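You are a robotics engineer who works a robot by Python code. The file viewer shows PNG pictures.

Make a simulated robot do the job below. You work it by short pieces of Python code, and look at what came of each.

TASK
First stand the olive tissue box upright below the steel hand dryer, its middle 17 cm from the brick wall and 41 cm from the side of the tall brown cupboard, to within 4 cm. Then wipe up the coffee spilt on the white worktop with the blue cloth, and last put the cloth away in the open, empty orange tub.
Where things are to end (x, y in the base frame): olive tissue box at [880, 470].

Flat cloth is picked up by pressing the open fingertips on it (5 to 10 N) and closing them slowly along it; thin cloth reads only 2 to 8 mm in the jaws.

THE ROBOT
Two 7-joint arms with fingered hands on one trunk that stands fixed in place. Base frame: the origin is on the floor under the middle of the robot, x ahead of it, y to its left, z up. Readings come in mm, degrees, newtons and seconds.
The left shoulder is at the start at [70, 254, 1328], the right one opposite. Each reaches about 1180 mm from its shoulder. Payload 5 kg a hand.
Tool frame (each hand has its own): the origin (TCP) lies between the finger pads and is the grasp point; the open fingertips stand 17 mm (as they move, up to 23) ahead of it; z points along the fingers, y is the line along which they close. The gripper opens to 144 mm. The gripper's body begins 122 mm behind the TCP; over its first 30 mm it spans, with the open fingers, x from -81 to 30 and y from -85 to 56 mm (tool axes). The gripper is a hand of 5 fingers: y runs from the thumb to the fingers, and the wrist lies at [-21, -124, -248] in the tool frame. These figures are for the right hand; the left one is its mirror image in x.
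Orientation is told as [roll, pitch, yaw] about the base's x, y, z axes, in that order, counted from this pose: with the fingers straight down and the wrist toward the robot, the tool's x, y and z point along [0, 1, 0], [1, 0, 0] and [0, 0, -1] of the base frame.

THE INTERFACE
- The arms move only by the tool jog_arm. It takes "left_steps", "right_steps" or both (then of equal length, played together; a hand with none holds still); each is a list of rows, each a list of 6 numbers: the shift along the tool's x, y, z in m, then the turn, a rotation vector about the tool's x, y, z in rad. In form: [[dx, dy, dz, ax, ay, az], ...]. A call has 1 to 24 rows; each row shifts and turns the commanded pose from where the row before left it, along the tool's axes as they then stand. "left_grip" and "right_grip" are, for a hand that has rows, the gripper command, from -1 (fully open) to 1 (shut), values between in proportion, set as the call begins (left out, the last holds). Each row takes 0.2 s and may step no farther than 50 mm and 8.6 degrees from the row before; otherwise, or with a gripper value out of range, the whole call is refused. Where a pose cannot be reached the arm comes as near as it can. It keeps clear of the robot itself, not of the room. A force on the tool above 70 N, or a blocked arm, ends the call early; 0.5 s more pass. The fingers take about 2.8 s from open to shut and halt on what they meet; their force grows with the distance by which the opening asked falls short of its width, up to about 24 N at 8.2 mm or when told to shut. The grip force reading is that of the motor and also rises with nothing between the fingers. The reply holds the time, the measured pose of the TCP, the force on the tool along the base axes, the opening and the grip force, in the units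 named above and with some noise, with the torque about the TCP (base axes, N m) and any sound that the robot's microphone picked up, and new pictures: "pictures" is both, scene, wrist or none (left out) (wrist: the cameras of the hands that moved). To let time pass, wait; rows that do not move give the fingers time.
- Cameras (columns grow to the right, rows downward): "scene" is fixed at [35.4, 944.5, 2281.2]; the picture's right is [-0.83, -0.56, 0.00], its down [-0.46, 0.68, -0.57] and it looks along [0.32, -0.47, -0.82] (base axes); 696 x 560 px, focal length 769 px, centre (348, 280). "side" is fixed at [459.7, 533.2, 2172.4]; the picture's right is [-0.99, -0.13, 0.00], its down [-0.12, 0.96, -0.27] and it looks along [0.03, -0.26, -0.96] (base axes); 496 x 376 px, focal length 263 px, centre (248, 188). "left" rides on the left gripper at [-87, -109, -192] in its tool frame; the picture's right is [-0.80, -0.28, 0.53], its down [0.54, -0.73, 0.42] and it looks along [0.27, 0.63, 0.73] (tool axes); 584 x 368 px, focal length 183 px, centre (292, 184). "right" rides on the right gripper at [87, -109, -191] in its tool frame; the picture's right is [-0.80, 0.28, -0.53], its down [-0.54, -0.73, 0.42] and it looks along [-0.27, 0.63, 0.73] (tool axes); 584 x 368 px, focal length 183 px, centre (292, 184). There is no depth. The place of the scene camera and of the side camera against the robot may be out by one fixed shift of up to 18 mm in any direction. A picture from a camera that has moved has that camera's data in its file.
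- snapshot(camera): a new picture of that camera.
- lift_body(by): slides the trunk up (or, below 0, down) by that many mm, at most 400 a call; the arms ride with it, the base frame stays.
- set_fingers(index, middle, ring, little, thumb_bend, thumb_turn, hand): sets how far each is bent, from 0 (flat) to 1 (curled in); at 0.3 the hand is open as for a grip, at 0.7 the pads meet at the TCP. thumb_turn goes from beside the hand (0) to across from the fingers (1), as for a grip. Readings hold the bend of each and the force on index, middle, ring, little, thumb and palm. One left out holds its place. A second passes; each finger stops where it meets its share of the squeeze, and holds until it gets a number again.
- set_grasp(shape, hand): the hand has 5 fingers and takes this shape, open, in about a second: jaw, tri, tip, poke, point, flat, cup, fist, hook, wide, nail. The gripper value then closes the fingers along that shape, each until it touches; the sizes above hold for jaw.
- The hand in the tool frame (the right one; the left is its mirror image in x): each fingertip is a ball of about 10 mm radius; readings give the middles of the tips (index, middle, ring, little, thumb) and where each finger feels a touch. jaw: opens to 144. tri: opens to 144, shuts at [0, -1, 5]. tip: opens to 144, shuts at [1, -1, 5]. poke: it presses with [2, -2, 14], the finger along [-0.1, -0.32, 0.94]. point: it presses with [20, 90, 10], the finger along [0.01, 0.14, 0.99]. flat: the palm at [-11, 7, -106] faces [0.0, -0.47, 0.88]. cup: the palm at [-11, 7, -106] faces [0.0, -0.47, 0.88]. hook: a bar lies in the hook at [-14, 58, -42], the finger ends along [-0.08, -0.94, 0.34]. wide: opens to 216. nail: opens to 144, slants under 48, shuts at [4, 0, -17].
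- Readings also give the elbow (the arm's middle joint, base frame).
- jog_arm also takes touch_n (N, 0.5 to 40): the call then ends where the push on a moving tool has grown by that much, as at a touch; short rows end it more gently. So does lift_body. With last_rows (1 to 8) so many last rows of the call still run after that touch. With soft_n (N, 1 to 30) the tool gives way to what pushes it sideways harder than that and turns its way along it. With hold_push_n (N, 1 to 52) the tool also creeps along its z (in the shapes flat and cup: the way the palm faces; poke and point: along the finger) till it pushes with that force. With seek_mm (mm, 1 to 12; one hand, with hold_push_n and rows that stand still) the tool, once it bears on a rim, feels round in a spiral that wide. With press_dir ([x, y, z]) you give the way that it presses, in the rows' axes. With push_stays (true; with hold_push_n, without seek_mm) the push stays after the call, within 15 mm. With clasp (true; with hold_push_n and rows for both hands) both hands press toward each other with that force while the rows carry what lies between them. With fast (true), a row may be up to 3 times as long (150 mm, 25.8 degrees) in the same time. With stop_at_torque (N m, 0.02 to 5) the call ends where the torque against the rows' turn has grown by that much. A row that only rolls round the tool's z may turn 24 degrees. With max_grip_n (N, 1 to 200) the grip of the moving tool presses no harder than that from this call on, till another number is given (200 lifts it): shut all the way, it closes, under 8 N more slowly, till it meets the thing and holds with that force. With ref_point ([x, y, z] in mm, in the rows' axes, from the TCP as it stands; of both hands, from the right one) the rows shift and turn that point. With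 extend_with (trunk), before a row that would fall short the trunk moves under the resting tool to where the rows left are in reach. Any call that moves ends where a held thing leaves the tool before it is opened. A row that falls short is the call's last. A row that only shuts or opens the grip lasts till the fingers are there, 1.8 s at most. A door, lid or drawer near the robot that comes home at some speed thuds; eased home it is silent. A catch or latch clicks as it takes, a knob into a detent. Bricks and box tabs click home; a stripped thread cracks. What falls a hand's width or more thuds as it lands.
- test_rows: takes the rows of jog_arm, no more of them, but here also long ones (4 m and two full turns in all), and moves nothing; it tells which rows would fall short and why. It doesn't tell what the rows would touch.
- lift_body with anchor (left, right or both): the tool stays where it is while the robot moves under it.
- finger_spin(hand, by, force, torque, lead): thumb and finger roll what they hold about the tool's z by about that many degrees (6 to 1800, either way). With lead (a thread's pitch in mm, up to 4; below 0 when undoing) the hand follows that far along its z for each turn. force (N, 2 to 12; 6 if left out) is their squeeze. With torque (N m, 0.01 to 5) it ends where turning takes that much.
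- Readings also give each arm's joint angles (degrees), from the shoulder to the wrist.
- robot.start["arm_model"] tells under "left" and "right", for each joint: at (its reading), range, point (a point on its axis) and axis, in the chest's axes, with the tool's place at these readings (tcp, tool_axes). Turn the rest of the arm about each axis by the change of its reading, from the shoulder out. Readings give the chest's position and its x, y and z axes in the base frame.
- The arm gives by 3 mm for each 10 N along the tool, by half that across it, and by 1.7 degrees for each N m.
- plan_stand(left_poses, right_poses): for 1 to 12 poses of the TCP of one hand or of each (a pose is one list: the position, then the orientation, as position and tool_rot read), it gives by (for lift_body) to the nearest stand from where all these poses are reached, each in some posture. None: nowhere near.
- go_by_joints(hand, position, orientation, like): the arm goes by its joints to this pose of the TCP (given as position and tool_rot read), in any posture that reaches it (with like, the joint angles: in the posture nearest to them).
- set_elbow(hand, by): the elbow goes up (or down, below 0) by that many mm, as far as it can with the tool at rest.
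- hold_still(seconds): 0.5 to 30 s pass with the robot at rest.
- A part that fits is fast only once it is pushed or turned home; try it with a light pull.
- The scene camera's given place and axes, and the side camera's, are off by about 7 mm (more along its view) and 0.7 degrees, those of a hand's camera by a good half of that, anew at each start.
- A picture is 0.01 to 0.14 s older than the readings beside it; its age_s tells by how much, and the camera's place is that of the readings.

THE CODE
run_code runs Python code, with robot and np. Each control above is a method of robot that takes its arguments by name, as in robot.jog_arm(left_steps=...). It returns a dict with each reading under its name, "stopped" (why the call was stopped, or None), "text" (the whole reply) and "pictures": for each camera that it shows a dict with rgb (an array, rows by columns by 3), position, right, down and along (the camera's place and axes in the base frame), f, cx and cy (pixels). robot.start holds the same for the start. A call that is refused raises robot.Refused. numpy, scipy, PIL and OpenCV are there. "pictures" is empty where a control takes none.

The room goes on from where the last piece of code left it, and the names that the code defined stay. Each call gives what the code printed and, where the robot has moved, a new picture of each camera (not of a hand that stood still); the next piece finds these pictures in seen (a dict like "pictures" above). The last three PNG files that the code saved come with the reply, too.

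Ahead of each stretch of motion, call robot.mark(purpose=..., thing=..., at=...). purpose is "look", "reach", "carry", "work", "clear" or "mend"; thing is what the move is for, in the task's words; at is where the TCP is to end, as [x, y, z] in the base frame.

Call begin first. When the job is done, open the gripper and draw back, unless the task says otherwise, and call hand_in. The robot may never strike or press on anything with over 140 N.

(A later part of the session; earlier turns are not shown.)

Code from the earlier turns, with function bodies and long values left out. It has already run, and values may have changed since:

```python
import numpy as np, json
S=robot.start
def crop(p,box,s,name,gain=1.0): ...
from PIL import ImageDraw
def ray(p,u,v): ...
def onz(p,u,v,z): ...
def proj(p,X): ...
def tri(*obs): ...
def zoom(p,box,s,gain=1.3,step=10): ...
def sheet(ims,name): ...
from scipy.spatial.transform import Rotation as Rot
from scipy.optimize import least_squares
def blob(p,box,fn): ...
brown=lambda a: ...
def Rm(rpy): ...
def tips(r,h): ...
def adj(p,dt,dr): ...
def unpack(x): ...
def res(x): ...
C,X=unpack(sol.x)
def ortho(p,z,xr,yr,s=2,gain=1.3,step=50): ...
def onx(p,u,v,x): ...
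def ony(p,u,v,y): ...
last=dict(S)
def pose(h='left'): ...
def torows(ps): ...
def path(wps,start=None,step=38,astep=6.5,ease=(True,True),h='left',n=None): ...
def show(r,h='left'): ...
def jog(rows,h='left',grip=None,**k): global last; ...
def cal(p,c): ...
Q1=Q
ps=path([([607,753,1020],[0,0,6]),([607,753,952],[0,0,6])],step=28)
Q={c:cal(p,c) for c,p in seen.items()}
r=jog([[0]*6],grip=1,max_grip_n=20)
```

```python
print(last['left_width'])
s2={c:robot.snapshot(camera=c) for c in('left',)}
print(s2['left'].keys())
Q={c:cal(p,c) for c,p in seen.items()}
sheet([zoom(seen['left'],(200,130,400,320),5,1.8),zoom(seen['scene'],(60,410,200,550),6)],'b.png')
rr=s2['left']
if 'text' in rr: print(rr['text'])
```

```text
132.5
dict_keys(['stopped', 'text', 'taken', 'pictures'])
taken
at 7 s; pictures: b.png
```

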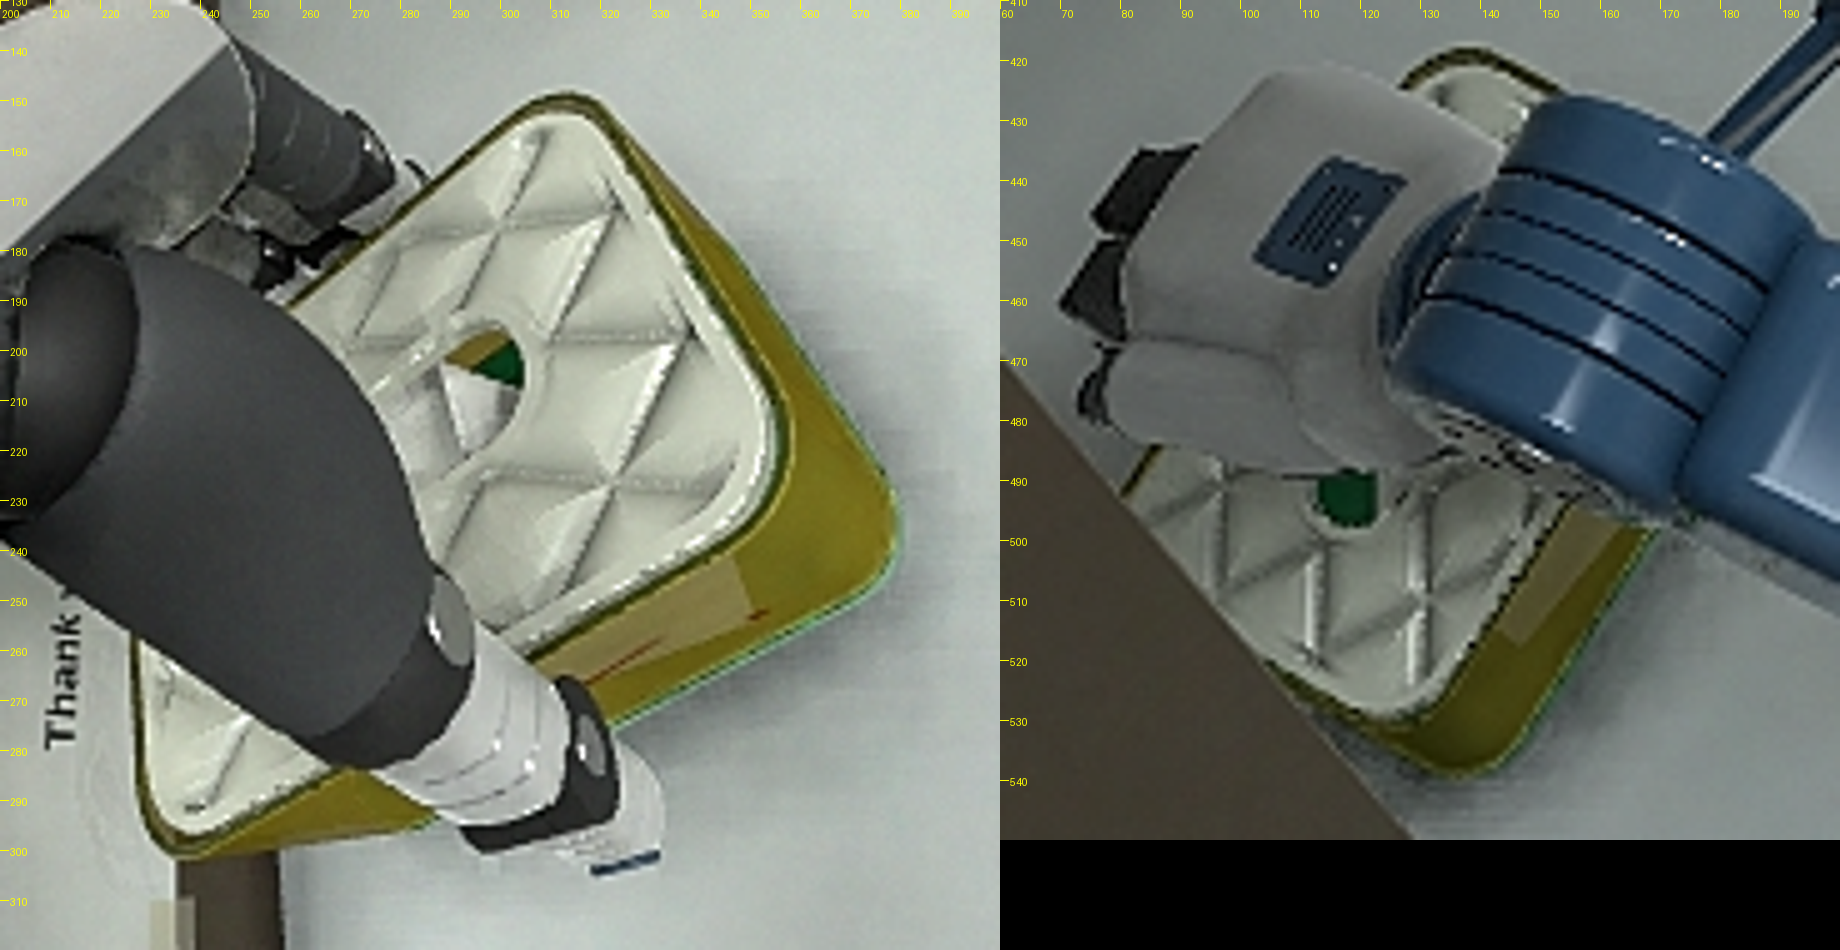

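```python
r=robot.hold_still(seconds=0.8);last=r;print(r['text'])
```

```text
time: 7.9
left_position: [608.0, 752.1, 965.9]
left_tool_rot: [0.0, -0.2, 5.9]
left_force: [-1.1, 0.7, -0.5]
left_mean force: [0.03, 0.05, -0.04]
left_torque: [-0.03, -0.04, -0.01]
left_width: 127.5
left_grasp_force: 13.4
left_shape: jaw
left_bend: [0.31, 0.4, 0.41, 0.41, 0.34, 0.97]
left_finger forces: [2.6, 1.4, 1.0, 1.2, 6.3, 0.1]
left_fingertips: [[-8.9, 80.1, 4.5], [15.2, 64.3, 6.2], [38.9, 62.9, -0.1], [61.2, 65.9, -20.1], [-1.3, -82.5, 3.4]]
left_touch: [[-10.7, 56.6, -29.2], [15.0, 55.4, 4.1], [39.6, 55.7, 0.2], [60.5, 56.1, -23.8], [-3.3, -63.1, -31.4]]
left_joint angles: [-1.9, 52.5, 29.4, 96.1, 55.9, -77.8, -7.1]
left_elbow: [92.3, 637.5, 1057.2]
right_position: [864.3, -79.3, 1180.2]
right_tool_rot: [-0.3, 0.1, 0.0]
right_force: [0.2, -0.7, 0.3]
right_mean force: [-0.05, 0.06, -0.07]
right_torque: [-0.01, 0.02, 0.01]
right_width: 143.6
right_grasp_force: 0.0
right_shape: jaw
right_bend: [0.3, 0.3, 0.3, 0.3, 0.3, 0.97]
right_finger forces: [0.0, 0.0, 0.0, 0.0, 0.0, 0.0]
right_fingertips: [[9.1, 80.6, 4.3], [-15.8, 82.3, 5.7], [-39.2, 83.4, -0.2], [-61.1, 79.9, -26.0], [0.9, -82.6, 3.2]]
right_joint angles: [63.2, 11.3, -32.9, 89.9, 23.6, -105.7, 33.6]
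right_elbow: [495.0, -326.4, 1148.6]
trunk travel left (down, up): [-425.0, 515.0]
chest position: [7.1, 3.1, 1329.3]
chest axes: [[1.0, 0.0, -0.0053], [0.0, 1.0, -0.0028], [0.0053, 0.0028, 1.0]]
at 8 s; pictures: scene, left, side
```

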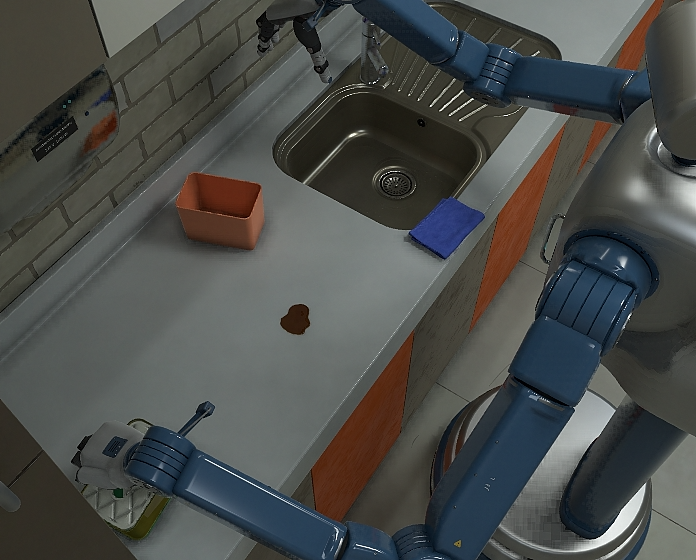

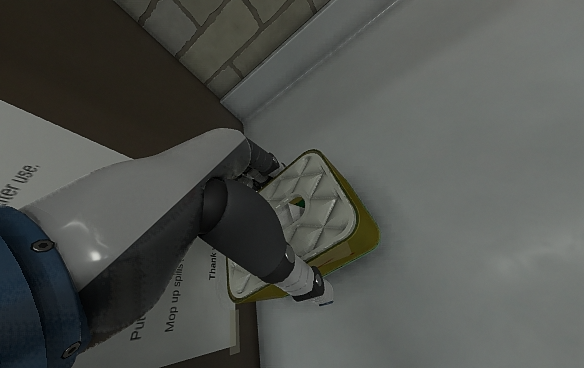

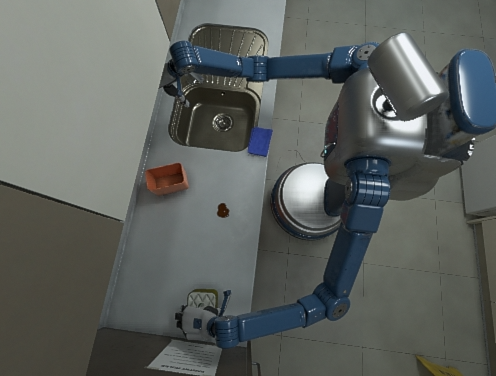

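```python
robot.mark(purpose='carry',thing='olive tissue box',at=[882,462,958])
ps=path([([609,749,985],[0,0,6]),([622,732,1003],[0,0,5.5])],step=16)
r=jog(torows(ps));print(r['text'].split('right_position')[0])
```

```text
t 9.6 stop None | pos [621.6, 733.8, 1002.1] rot [0.0, -0.1, 5.6] F [0.1, -0.5, -2.3] T [-0.01, 0.0, -0.01] w 125.6 g 20.2 ff [17.7, 6.2, 1.0, 2.2, 27.2, 0.0] 
  q [1.6, 54.8, 26.9, 97.7, 56.5, -80.6, -3.7] elbow [107.5, 644.4, 1072.4] chest [7.3, 3.0, 1329.3]
time: 9.6
left_position: [621.6, 733.8, 1002.1]
left_tool_rot: [0.0, -0.1, 5.6]
left_force: [0.1, -0.5, -2.3]
left_torque: [-0.01, 0.0, -0.01]
left_width: 125.6
left_grasp_force: 20.2
left_shape: jaw
left_bend: [0.31, 0.4, 0.4, 0.4, 0.35, 0.98]
left_finger forces: [17.7, 6.2, 1.0, 2.2, 27.2, 0.0]
left_fingertips: [[-8.8, 79.4, 6.6], [15.9, 63.6, 6.1], [38.9, 65.4, 1.2], [61.5, 66.9, -20.1], [0.1, -74.6, 4.0]]
left_touch: [[-10.9, 59.0, -28.8], [15.8, 56.6, 5.1], [39.6, 57.0, 0.8], [60.9, 57.9, -23.3], [-1.7, -60.9, -32.3]]
left_joint angles: [1.6, 54.8, 26.9, 97.7, 56.5, -80.6, -3.7]
left_elbow: [107.5, 644.4, 1072.4]
at 10 s; pictures: scene, left, side
```

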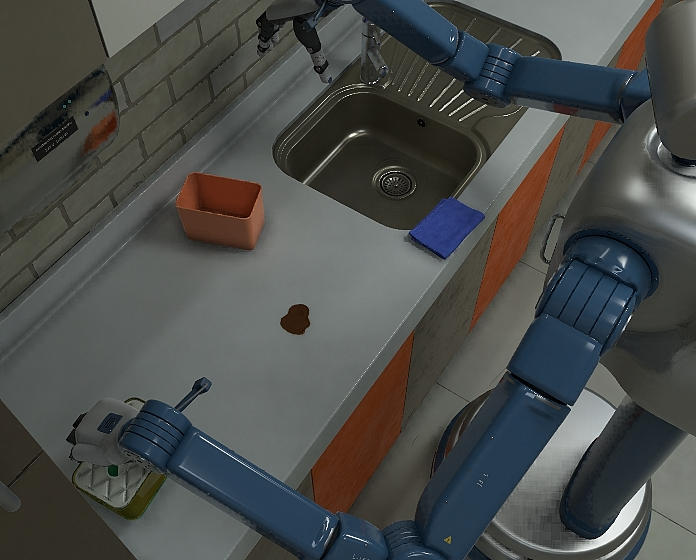

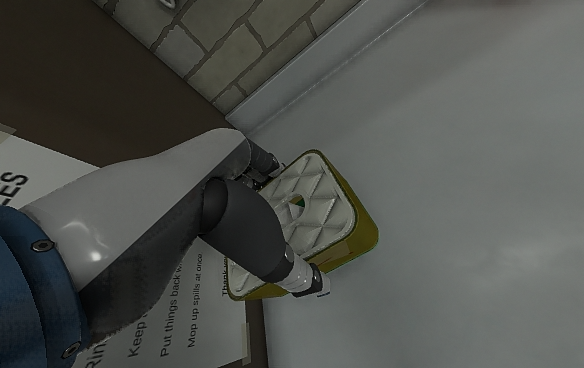

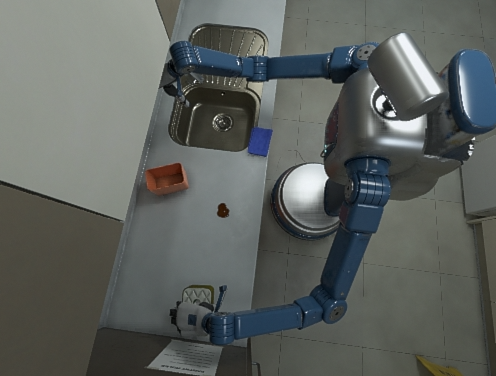

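```python
Q={c:cal(p,c) for c,p in seen.items()}
def boxpts(z,L=178,W=119,rad=20,n=8):
    o=[]
    for sx,sy,a0 in((1,1,0),(-1,1,90),(-1,-1,180),(1,-1,270)):
        for a in np.radians(np.linspace(a0,a0+90,n)): o.append([sx*(W/2-rad)+rad*np.cos(a),sy*(L/2-rad)+rad*np.sin(a),z])
    return np.array(o+[o[0]])
def overlay(p,c,Rb,box,s,gain=1.7):
    im=zoom(p,box,s,gain);D=ImageDraw.Draw(im)
    for z,col in((0,'red'),(-81,'cyan')):
        D.line([tuple((proj(p,c+Rb@q)-box[:2])*s) for q in boxpts(z)],fill=col)
    return im
c0=np.array([607.,762,985]);Rb0=Rot.from_euler('z',6,degrees=True).as_matrix()
p,rp=pose()
Rb1=Rot.from_euler('xyz',[-6,0,5.6],degrees=True).as_matrix();c1=p+[-1,10,28]
sheet([overlay(Q1['left'],c0,Rb0,(260,160,400,320),5),overlay(Q['left'],c1,Rb1,(210,135,390,315),6)],'a.png')
sheet([overlay(Q['scene'],c1,Rb1,(55,385,190,535),6),overlay(C['scene'],c0,Rb0,(65,405,200,555),6)],'b.png')
```

```text
at 10 s; pictures: a.png, b.png
```

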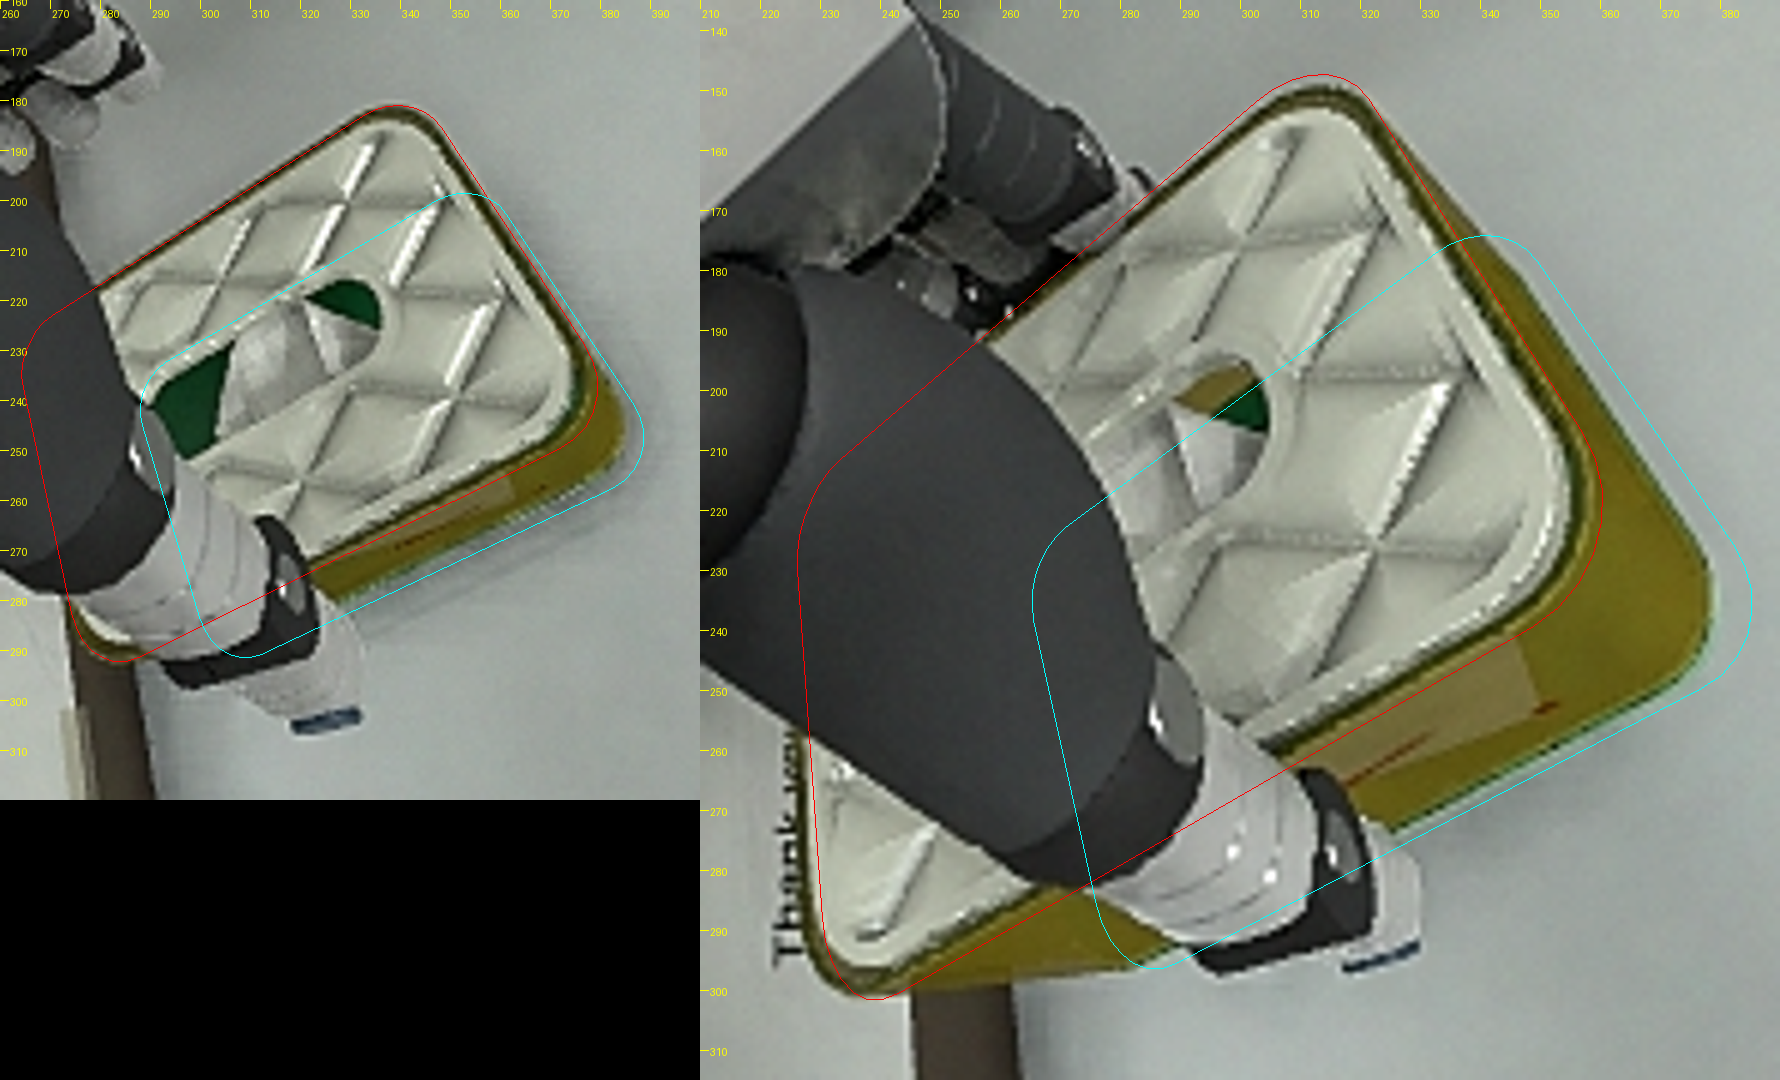

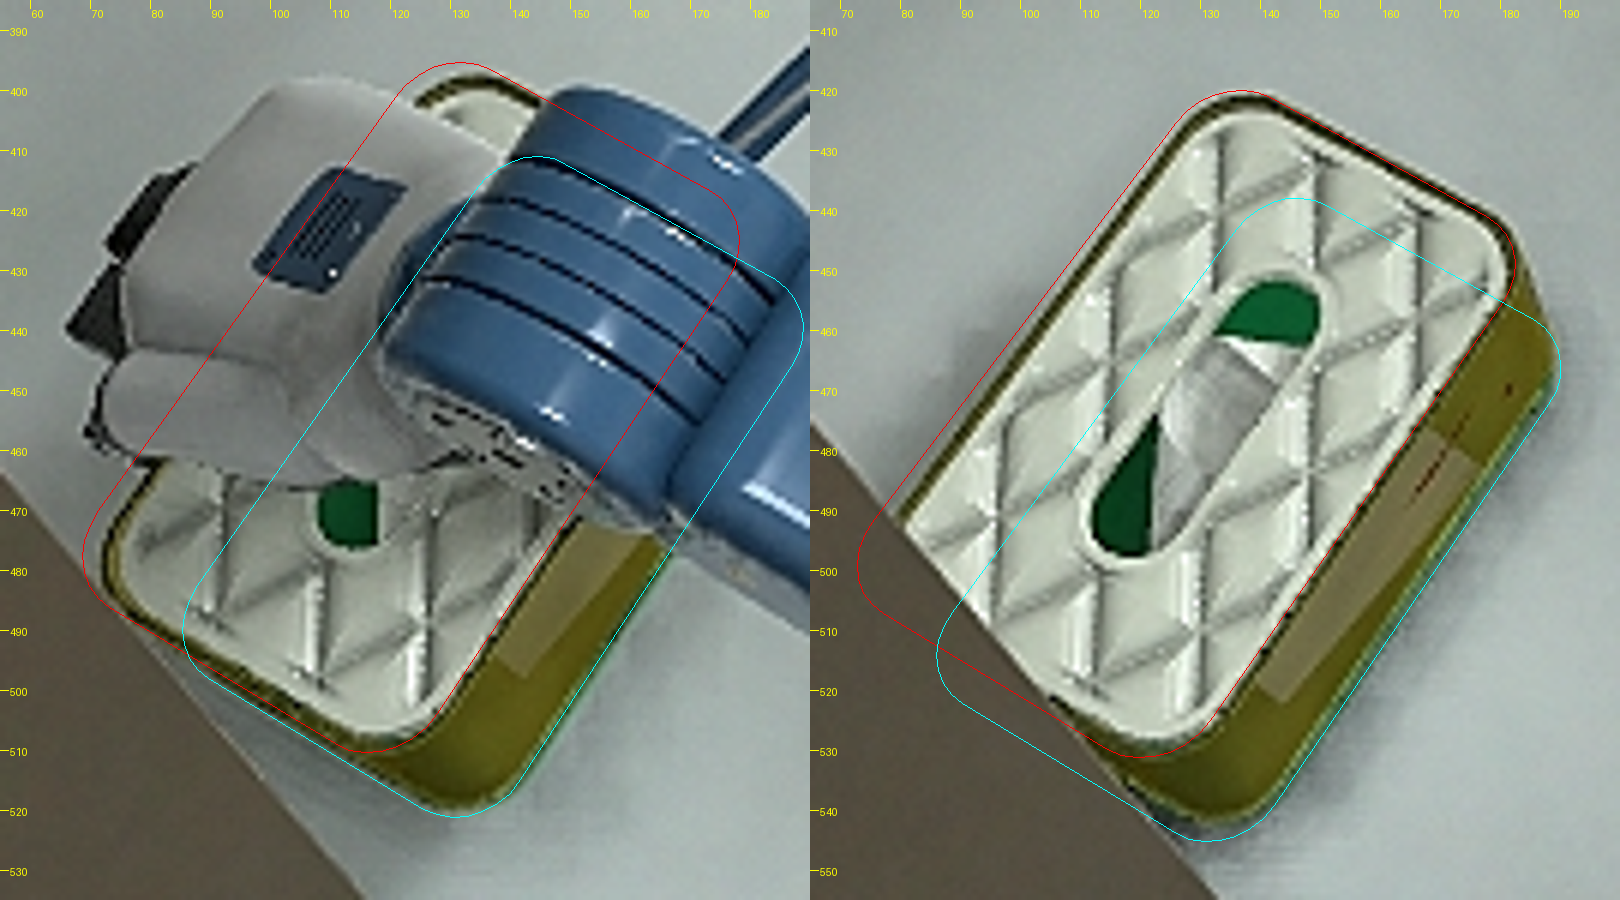

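```python
ps=path([([745,600,1012],[3,0,3]),([868,476,995],[6,0,0]),([881,463,968],[6,0,0])],step=36)
print([p.round().tolist() for p,_ in ps]);print(robot.test_rows(left_steps=torows(ps))['text'])
r=jog(torows(ps))
if not r['stopped'] and r['left_grasp_force']>10:
    p,rp=pose()
    ps=[(p,rp)]+[(p+(np.array([881,463,950])-p)*k/5,rp) for k in range(1,6)]
    r=jog(torows(ps),touch_n=4)
print(r['text'].split('right_position')[0])
```

```text
[[622.0, 734.0, 1002.0], [630.0, 724.0, 1004.0], [647.0, 706.0, 1006.0], [669.0, 681.0, 1009.0], [692.0, 657.0, 1011.0], [714.0, 632.0, 1012.0], [737.0, 608.0, 1012.0], [760.0, 584.0, 1012.0], [783.0, 561.0, 1011.0], [807.0, 537.0, 1009.0], [830.0, 514.0, 1005.0], [853.0, 491.0, 1000.0], [871.0, 473.0, 992.0], [878.0, 466.0, 977.0], [881.0, 463.0, 968.0]]
every row is in reach
left fingertips at the last pose, as now bent (base frame): [[960.0, 453.0, 961.0], [945.0, 478.0, 964.0], [947.0, 500.0, 971.0], [948.0, 520.0, 994.0], [807.0, 462.0, 965.0]]
t 13.6 stop None | pos [879.9, 462.1, 967.9] rot [6.0, 0.1, 0.0] F [-0.5, -0.1, -1.6] T [-0.05, -0.01, 0.0] w 125.7 g 19.9 ff [22.6, 4.0, 0.0, 1.3, 28.1, 0.1] 
  q [41.6, 35.7, -18.1, 84.2, 31.2, -79.8, 8.5] elbow [352.3, 521.6, 1061.1] chest [10.3, 2.5, 1326.0]
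t 15.1 stop stopped in row 5 (left hand): the force on the tool changed by as much as was asked; the commanded pose now lies on the row's line, as far along as the tool got | pos [881.4, 463.9, 961.3] rot [5.7, 0.0, 0.0] F [1.1, 0.5, -0.5] T [-0.03, -0.07, 0.01] w 125.7 g 19.9 ff [22.2, 4.4, 0.1, 1.0, 27.4, 0.0] 
  q [41.1, 35.6, -18.0, 83.6, 31.2, -78.9, 8.3] elbow [350.4, 518.7, 1056.3] chest [10.3, 2.4, 1326.0]
time: 15.1
left_position: [881.4, 463.9, 961.3]
left_tool_rot: [5.7, 0.0, 0.0]
left_force: [1.1, 0.5, -0.5]
left_torque: [-0.03, -0.07, 0.01]
left_width: 125.7
left_grasp_force: 19.9
left_shape: jaw
left_bend: [0.31, 0.41, 0.39, 0.4, 0.35, 0.98]
left_finger forces: [22.2, 4.4, 0.1, 1.0, 27.4, 0.0]
left_fingertips: [[-8.2, 78.1, 6.4], [14.8, 63.5, 5.8], [39.0, 66.6, 1.5], [59.0, 66.1, -19.6], [0.2, -77.1, 4.4]]
left_touch: [[-10.0, 57.3, -28.8], [15.3, 55.3, 5.7], -, [59.7, 57.0, -20.5], [-2.4, -62.6, -32.2]]
left_joint angles: [41.1, 35.6, -18.0, 83.6, 31.2, -78.9, 8.3]
left_elbow: [350.4, 518.7, 1056.3]
at 15 s; pictures: scene, left, side
```

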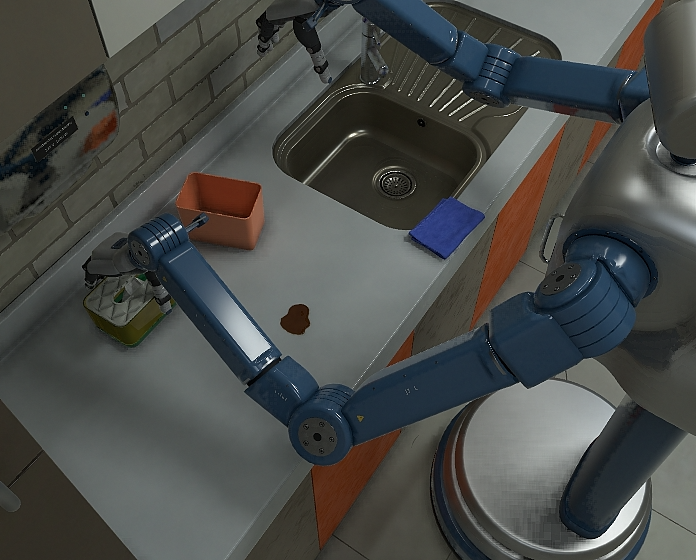

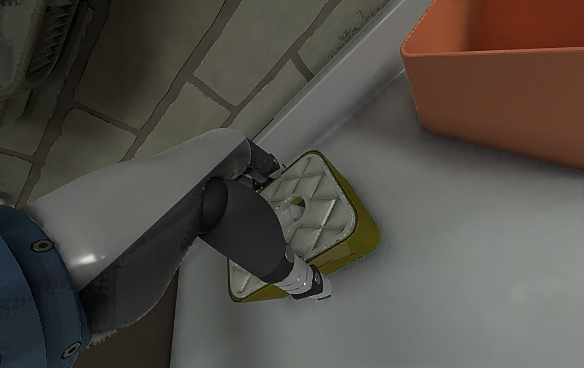

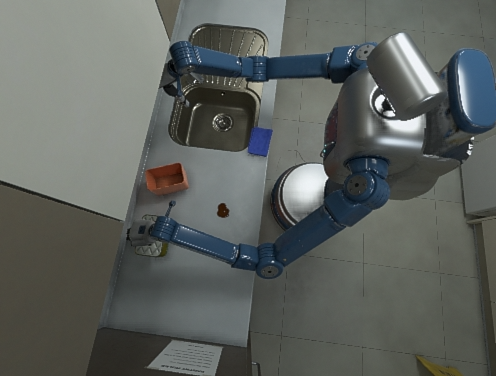

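```python
robot.mark(purpose='clear',thing='olive tissue box',at=[850,440,1070])
r=robot.set_fingers(index=.22,middle=.22,ring=.22,little=.22,thumb_bend=.2,hand='left');last=r
print(r['text'].split('right_position')[0])
```

```text
time: 16.4
left_position: [881.8, 464.1, 958.4]
left_tool_rot: [6.0, 0.2, 0.0]
left_force: [0.6, 0.3, 0.5]
left_mean force: [0.44, -0.14, -0.48]
left_torque: [0.02, 0.02, 0.01]
left_width: 176.1
left_grasp_force: 0.0
left_shape: fingers
left_bend: [0.23, 0.24, 0.25, 0.38, 0.21, 0.98]
left_finger forces: [0.1, 0.0, 0.0, 0.0, 0.0, 0.0]
left_fingertips: [[-9.4, 96.5, -2.5], [14.8, 96.7, 3.4], [40.1, 93.8, -3.7], [60.5, 69.2, -20.6], [4.8, -94.6, -2.4]]
left_joint angles: [41.1, 35.6, -18.2, 83.6, 31.0, -78.9, 8.3]
left_elbow: [350.4, 518.7, 1056.3]
at 16 s; pictures: scene, left, side
```

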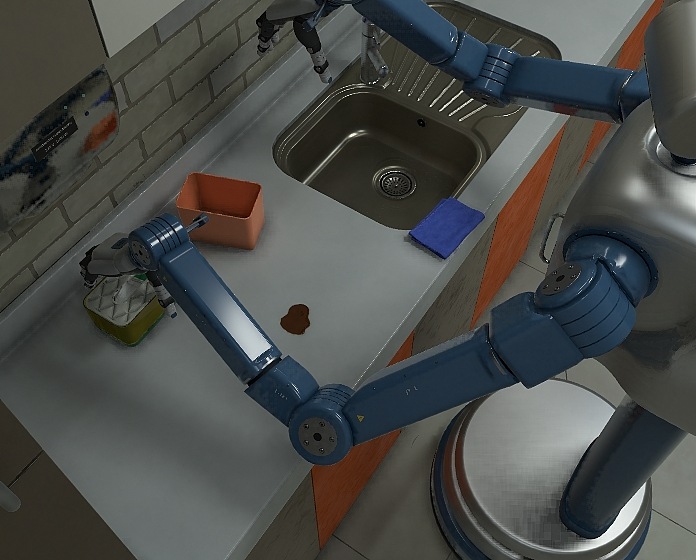

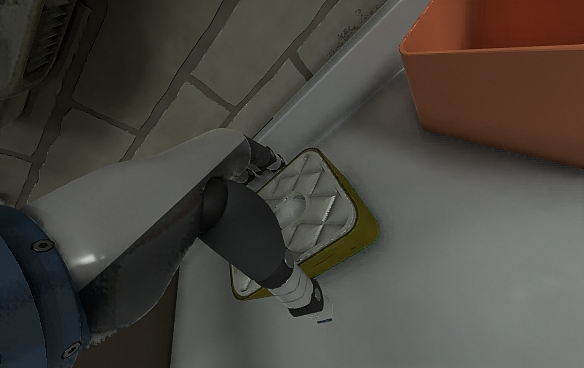

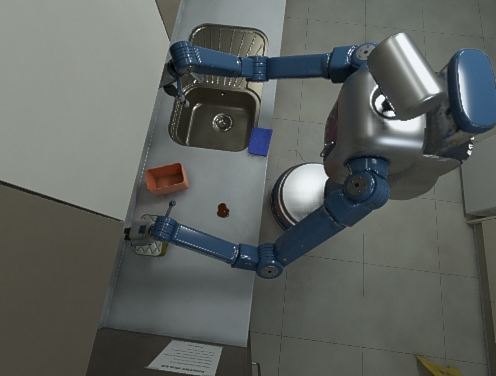

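```python
ps=path([([880,462,1010],[5,0,0]),([862,455,1048],[3,0,-2]),([800,435,1075],[0,0,-10])],step=32,ease=(True,False))
ps2=path([([680,330,1085],[0,0,-35]),([510,50,1050],[0,0,-80]),([441,-68,985],[0,0,-95.5])],start=ps[-1],step=42,astep=7.5,ease=(False,True))
print(len(ps),len(ps2));print(robot.test_rows(left_steps=torows(ps)+torows(ps2)[:24-len(ps)+1])['text'])
robot.mark(purpose='clear',thing='olive tissue box',at=[800,435,1075])
r=jog(torows(ps))
if not r['stopped']:
    robot.mark(purpose='reach',thing='blue cloth',at=[441,-70,928])
    ps2=path([([680,330,1085],[0,0,-35]),([510,50,1050],[0,0,-80]),([441,-68,985],[0,0,-95.5])],step=42,astep=7.5,ease=(False,True))
    r=jog(torows(ps2),grip=-0.25)
print(r['text'].split('right_position')[0])
```

```text
8 18
every row is in reach
left fingertips at the last pose, as now bent (base frame): [[421.0, -164.0, 988.0], [445.0, -167.0, 983.0], [471.0, -167.0, 990.0], [494.0, -144.0, 1007.0], [453.0, 25.0, 988.0]]
t 18.4 stop None | pos [801.9, 432.9, 1076.0] rot [-0.1, -0.4, -10.2] F [0.5, 0.0, 0.3] T [0.0, 0.05, -0.01] w 175.1 g 0.1 ff [0.1, 0.1, 0.0, 0.0, 0.0, 0.0] 
  q [40.4, 40.5, -10.4, 98.4, 46.3, -91.5, 5.5] elbow [328.0, 552.8, 1073.5] chest [10.0, 2.3, 1326.1]
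t 22.9 stop None | pos [439.0, -69.3, 985.8] rot [-0.3, 0.0, -95.3] F [0.8, -0.3, -0.4] T [0.0, 0.03, 0.02] w 89.0 g 0.0 ff [0.0, 0.0, 0.0, 0.0, 0.1, 0.0] 
  q [35.6, 18.5, -46.8, 129.0, 63.8, -95.0, -14.9] elbow [351.4, 378.5, 972.5] chest [8.2, -0.4, 1325.9]
time: 22.9
left_position: [439.0, -69.3, 985.8]
left_tool_rot: [-0.3, 0.0, -95.3]
left_force: [0.8, -0.3, -0.4]
left_torque: [0.0, 0.03, 0.02]
left_width: 89.0
left_grasp_force: 0.0
left_shape: jaw
left_bend: [0.45, 0.45, 0.45, 0.45, 0.45, 0.99]
left_finger forces: [0.0, 0.0, 0.0, 0.0, 0.1, 0.0]
left_fingertips: [[-8.1, 54.3, 5.1], [15.9, 54.6, 5.0], [38.6, 55.4, -0.2], [60.8, 59.5, -17.3], [-0.3, -56.2, 4.4]]
left_joint angles: [35.6, 18.5, -46.8, 129.0, 63.8, -95.0, -14.9]
left_elbow: [351.4, 378.5, 972.5]
at 23 s; pictures: scene, left, side
```

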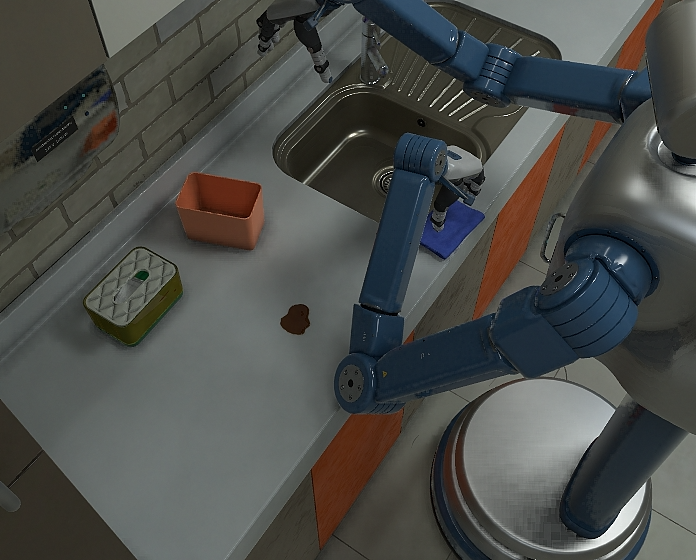

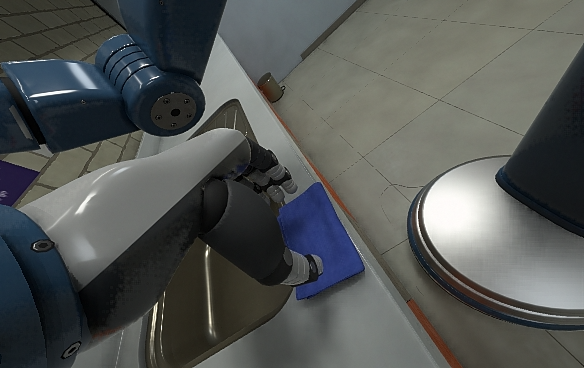

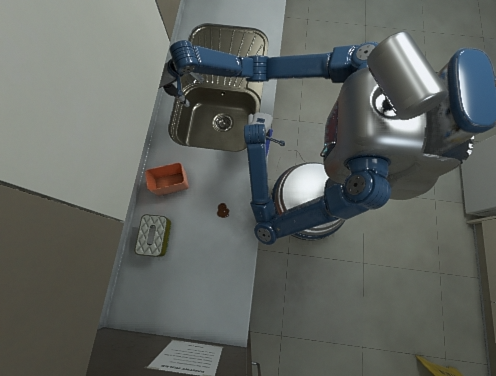

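```python
Q={c:cal(p,c) for c,p in seen.items()};Q2=Q
sheet([ortho(Q[c],986,(770,1000),(340,600),2.5) for c in('scene','side')],'a.png')
sheet([ortho(Q['left'],z,(350,560),(-180,70),3) for z in(910,920)],'b.png')
zoom(seen['left'],(260,160,390,320),6).save('c.png')
AM=S['arm_model']['left']
def fk(q,r=None):
    r=r or last
    T=np.eye(4);pts_=[]
    for i in range(7):
        pts_.append((T@np.r_[AM['point'][i],1])[:3])
        a=np.array(AM['axis'][i]);a/=np.linalg.norm(a);Rr=Rot.from_rotvec(a*np.radians(q[i]-AM['at'][i])).as_matrix();M=np.eye(4);M[:3,:3]=Rr;M[:3,3]=AM['point'][i]-Rr@AM['point'][i];T=T@M
    Ac=np.array(r['chest axes']).T;c=np.array(r['chest position'])
    return c+Ac@(T@np.r_[AM['tcp'],1])[:3],Ac@T[:3,:3]@np.array(AM['tool_axes']).T,c+np.array(pts_)@Ac.T
print([a.round(2) for a in fk(last['left_joint angles'])])
rng=np.array(AM['range'])
def ik(p,rp,q0,ez=None,dz=0):
    def f(q):
        a,B,J=fk(q);o=np.r_[a+[0,0,dz]-p,300*Rot.from_matrix(B@Rm(rp).T).as_rotvec(),0.02*(q-q0)]
        return o if ez is None else np.r_[o,0.3*(J[3][2]+dz-ez)]
    s=least_squares(f,q0,bounds=(rng[:,0],rng[:,1]));J=fk(s.x)[2]+[0,0,dz]
    return s.x.round(),J[3].round(),round(np.linalg.norm(s.fun[:6]),1)
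q0=np.array(last['left_joint angles'])
for z in(985,920):
  for ez in(None,1000,1050,1100,1150): print(z,ez,ik([441,-70,z],[0,0,-95.5],q0,ez))
```

```text
[array([433.21, -71.31, 988.34]), array([[ 1.  , -0.09,  0.  ],
       [-0.09, -1.  ,  0.  ],
       [ 0.  , -0.  , -1.  ]]), array([[  70.31,  168.4 , 1326.76],
       [  70.32,  250.5 , 1326.96],
       [ 147.89,  295.26, 1218.81],
       [ 353.06,  375.46,  973.78],
       [ 409.61,  266.82, 1046.81],
       [ 465.42,   49.9 , 1236.94],
       [ 462.42,   17.09, 1192.92]])]
985 None (array([ 36.,  19., -46., 128.,  64., -94., -16.]), array([353., 378., 974.]), np.float64(0.0))
985 1000 (array([ 40.,  22., -51., 128.,  67., -90., -14.]), array([ 371.,  402., 1000.]), np.float64(0.0))
985 1050 (array([ 48.,  27., -59., 128.,  70., -81., -11.]), array([ 400.,  437., 1050.]), np.float64(0.0))
985 1100 (array([ 55.,  31., -67., 128.,  73., -73.,  -8.]), array([ 423.,  461., 1100.]), np.float64(0.0))
985 1150 (array([ 63.,  33., -76., 128.,  75., -66.,  -6.]), array([ 442.,  476., 1150.]), np.float64(0.0))
920 None (array([ 31.,  21., -49., 125.,  60., -89., -22.]), array([317., 395., 955.]), np.float64(0.0))
920 1000 (array([ 38.,  26., -58., 125.,  64., -80., -17.]), array([ 354.,  432., 1000.]), np.float64(0.0))
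920 1050 (array([ 47.,  30., -67., 125.,  67., -72., -13.]), array([ 386.,  459., 1050.]), np.float64(0.0))
920 1100 (array([ 55.,  33., -76., 125.,  69., -65., -10.]), array([ 414.,  475., 1100.]), np.float64(0.0))
920 1150 (array([ 64.,  34., -85., 125.,  71., -58.,  -7.]), array([ 437.,  483., 1150.]), np.float64(0.0))
at 23 s; pictures: a.png, b.png, c.png
```

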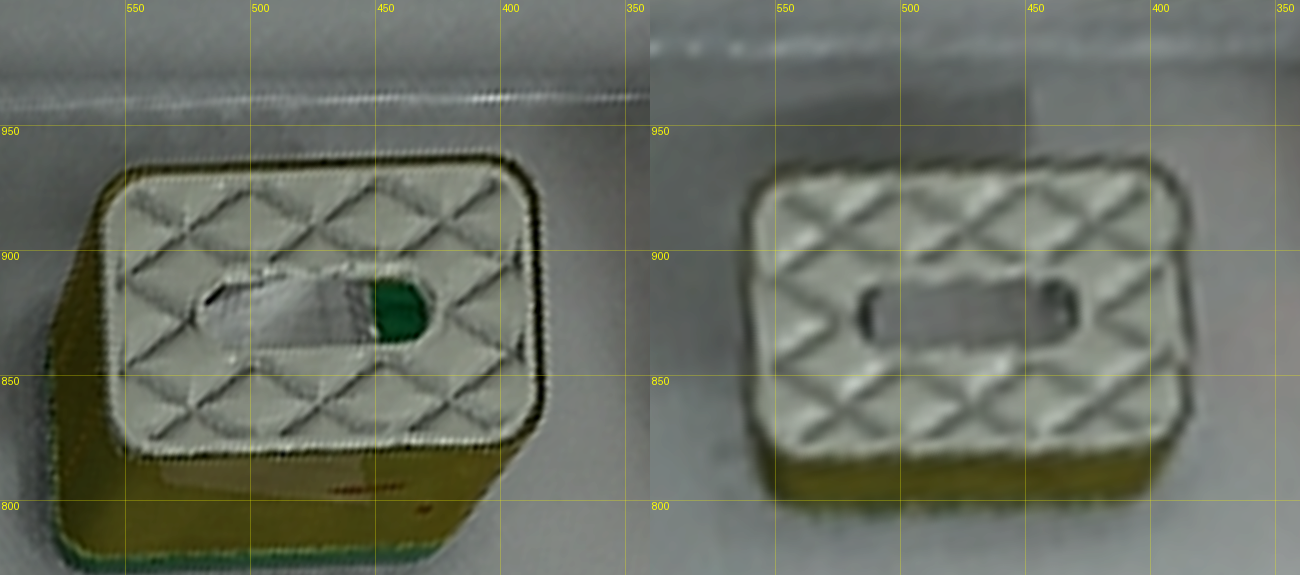

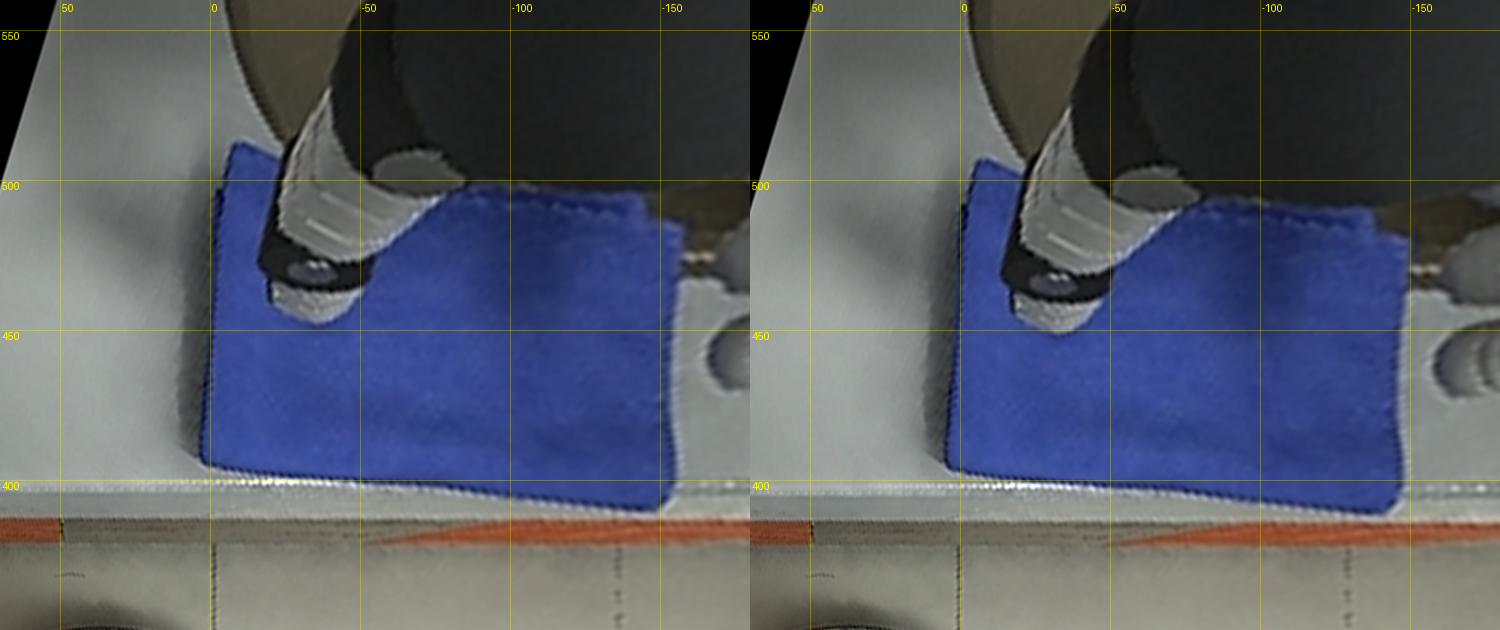

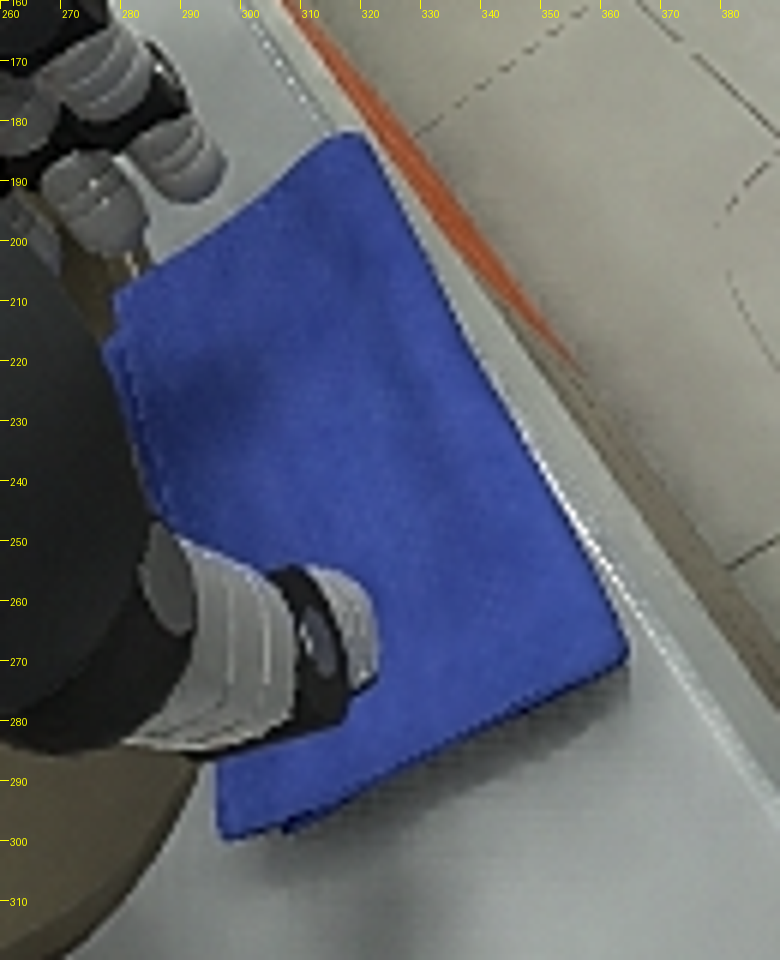

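```python
r=robot.set_elbow(hand='left',by=120);last=r;show(r)
ps=path([([438,-73,941],[0,0,-95.5])],step=22)
r=jog(torows(ps))
if not r['stopped']:
    r=jog([[0,0,.004,0,0,0]]*7,touch_n=4)
print(r['text'].split('right_position')[0])
```

```text
t 24.3 stop None | pos [438.9, -68.8, 985.5] rot [-0.1, 0.3, -95.2] F [0.3, -0.3, -0.3] T [0.01, -0.03, 0.0] w 89.0 g 0.1 ff [0.0, 0.0, 0.0, 0.0, 0.0, 0.0] 
  q [53.4, 29.3, -65.4, 129.0, 71.3, -75.9, -6.8] elbow [417.7, 456.2, 1085.9] chest [8.5, -0.1, 1326.0]
t 25.7 stop None | pos [438.2, -71.7, 941.2] rot [-0.3, -0.1, -95.7] F [0.2, 0.8, 0.4] T [-0.03, 0.01, 0.0] w 89.0 g 0.1 ff [0.0, 0.1, 0.0, 0.0, 0.1, 0.1] 
  q [49.8, 30.0, -67.7, 127.1, 68.0, -72.7, -10.4] elbow [400.9, 462.1, 1064.0] chest [8.3, -0.1, 1326.2]
t 27.4 stop stopped in row 6 (left hand): the force on the tool changed by as much as was asked; the commanded pose now lies on the row's line, as far along as the tool got | pos [438.9, -72.2, 926.0] rot [-0.2, -0.2, -95.6] F [0.2, 0.7, 1.9] T [0.0, -0.03, 0.01] w 89.1 g 0.0 ff [0.1, 0.0, 0.0, 0.1, 0.1, 0.0] 
  q [48.7, 30.3, -68.4, 126.5, 66.8, -71.6, -11.4] elbow [394.8, 461.7, 1060.4] chest [8.4, -0.2, 1326.1]
time: 27.4
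left_position: [438.9, -72.2, 926.0]
left_tool_rot: [-0.2, -0.2, -95.6]
left_force: [0.2, 0.7, 1.9]
left_torque: [0.0, -0.03, 0.01]
left_width: 89.1
left_grasp_force: 0.0
left_shape: jaw
left_bend: [0.45, 0.45, 0.45, 0.45, 0.45, 0.99]
left_finger forces: [0.1, 0.0, 0.0, 0.1, 0.1, 0.0]
left_fingertips: [[-8.1, 54.3, 5.1], [15.9, 54.6, 5.0], [38.6, 55.4, -0.2], [60.8, 59.5, -17.3], [-0.3, -56.2, 4.4]]
left_joint angles: [48.7, 30.3, -68.4, 126.5, 66.8, -71.6, -11.4]
left_elbow: [394.8, 461.7, 1060.4]
at 27 s; pictures: scene, left, side
```

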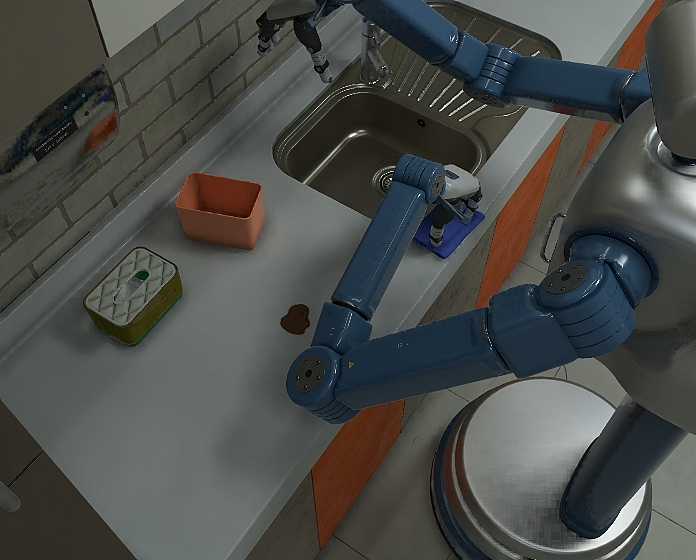

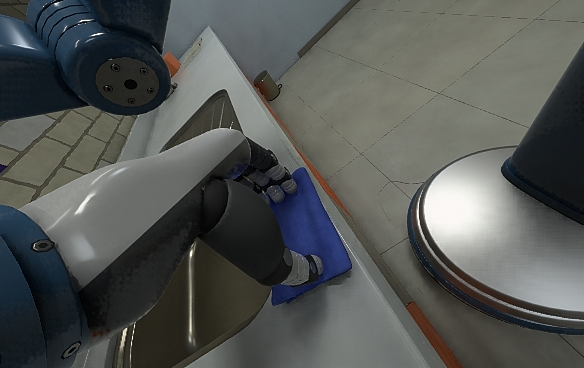

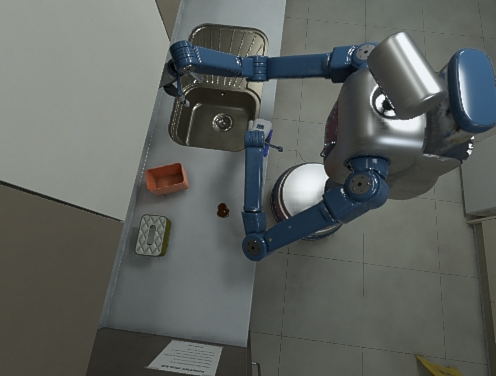

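```python
robot.mark(purpose='work',thing='blue cloth',at=[439,-72,921])
r=jog([[0]*6]*5,hold_push_n=8)
print(r['text'].split('right_position')[0])
if 4.5<r['left_force'][2]<13:
    r=jog([[0]*6]*14,grip=1,hold_push_n=8,max_grip_n=200)
    print(r['text'].split('right_position')[0])
```

```text
t 28.9 stop None | pos [438.6, -73.9, 925.5] rot [0.0, -0.3, -95.7] F [0.9, 0.5, 8.5] T [0.0, -0.03, -0.01] w 90.1 g 6.3 ff [0.1, 0.0, 0.0, 0.0, 0.1, 0.1] 
  q [48.6, 30.2, -68.5, 126.3, 66.6, -71.5, -11.5] elbow [392.9, 462.0, 1058.8] chest [7.9, -0.0, 1326.2]
time: 28.9
left_position: [438.6, -73.9, 925.5]
left_tool_rot: [0.0, -0.3, -95.7]
left_force: [0.9, 0.5, 8.5]
left_mean force: [0.4, 0.85, 6.05]
left_torque: [0.0, -0.03, -0.01]
left_width: 90.1
left_grasp_force: 6.3
left_shape: jaw
left_bend: [0.45, 0.45, 0.47, 0.48, 0.44, 1.0]
left_finger forces: [0.1, 0.0, 0.0, 0.0, 0.1, 0.1]
left_fingertips: [[-7.4, 54.2, 5.6], [16.2, 53.6, 4.5], [39.3, 51.6, -0.3], [60.2, 53.6, -16.6], [0.1, -55.0, 4.8]]
left_joint angles: [48.6, 30.2, -68.5, 126.3, 66.6, -71.5, -11.5]
left_elbow: [392.9, 462.0, 1058.8]

t 32.5 stop None | pos [437.1, -73.0, 924.3] rot [-0.1, -0.6, -95.8] F [-2.0, -1.0, 8.3] T [-0.09, -0.01, -0.04] w 22.6 g 24.4 ff [0.0, 0.0, 0.0, 0.0, 0.1, 0.0] 
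  q [48.5, 30.2, -68.5, 126.4, 66.6, -71.2, -11.6] elbow [394.5, 466.9, 1055.7] chest [7.7, -0.3, 1326.2]
time: 32.5
left_position: [437.1, -73.0, 924.3]
left_tool_rot: [-0.1, -0.6, -95.8]
left_force: [-2.0, -1.0, 8.3]
left_mean force: [-0.34, -1.59, 8.26]
left_torque: [-0.09, -0.01, -0.04]
left_width: 22.6
left_grasp_force: 24.4
left_shape: jaw
left_bend: [0.62, 0.63, 0.67, 0.67, 0.64, 1.0]
left_finger forces: [0.0, 0.0, 0.0, 0.0, 0.1, 0.0]
left_fingertips: [[-9.4, 24.4, 6.2], [15.8, 22.4, 5.1], [39.2, 17.5, 1.0], [60.1, 18.5, -17.0], [-3.3, -13.9, 2.0]]
left_joint angles: [48.5, 30.2, -68.5, 126.4, 66.6, -71.2, -11.6]
left_elbow: [394.5, 466.9, 1055.7]
at 33 s; pictures: scene, left, side
```

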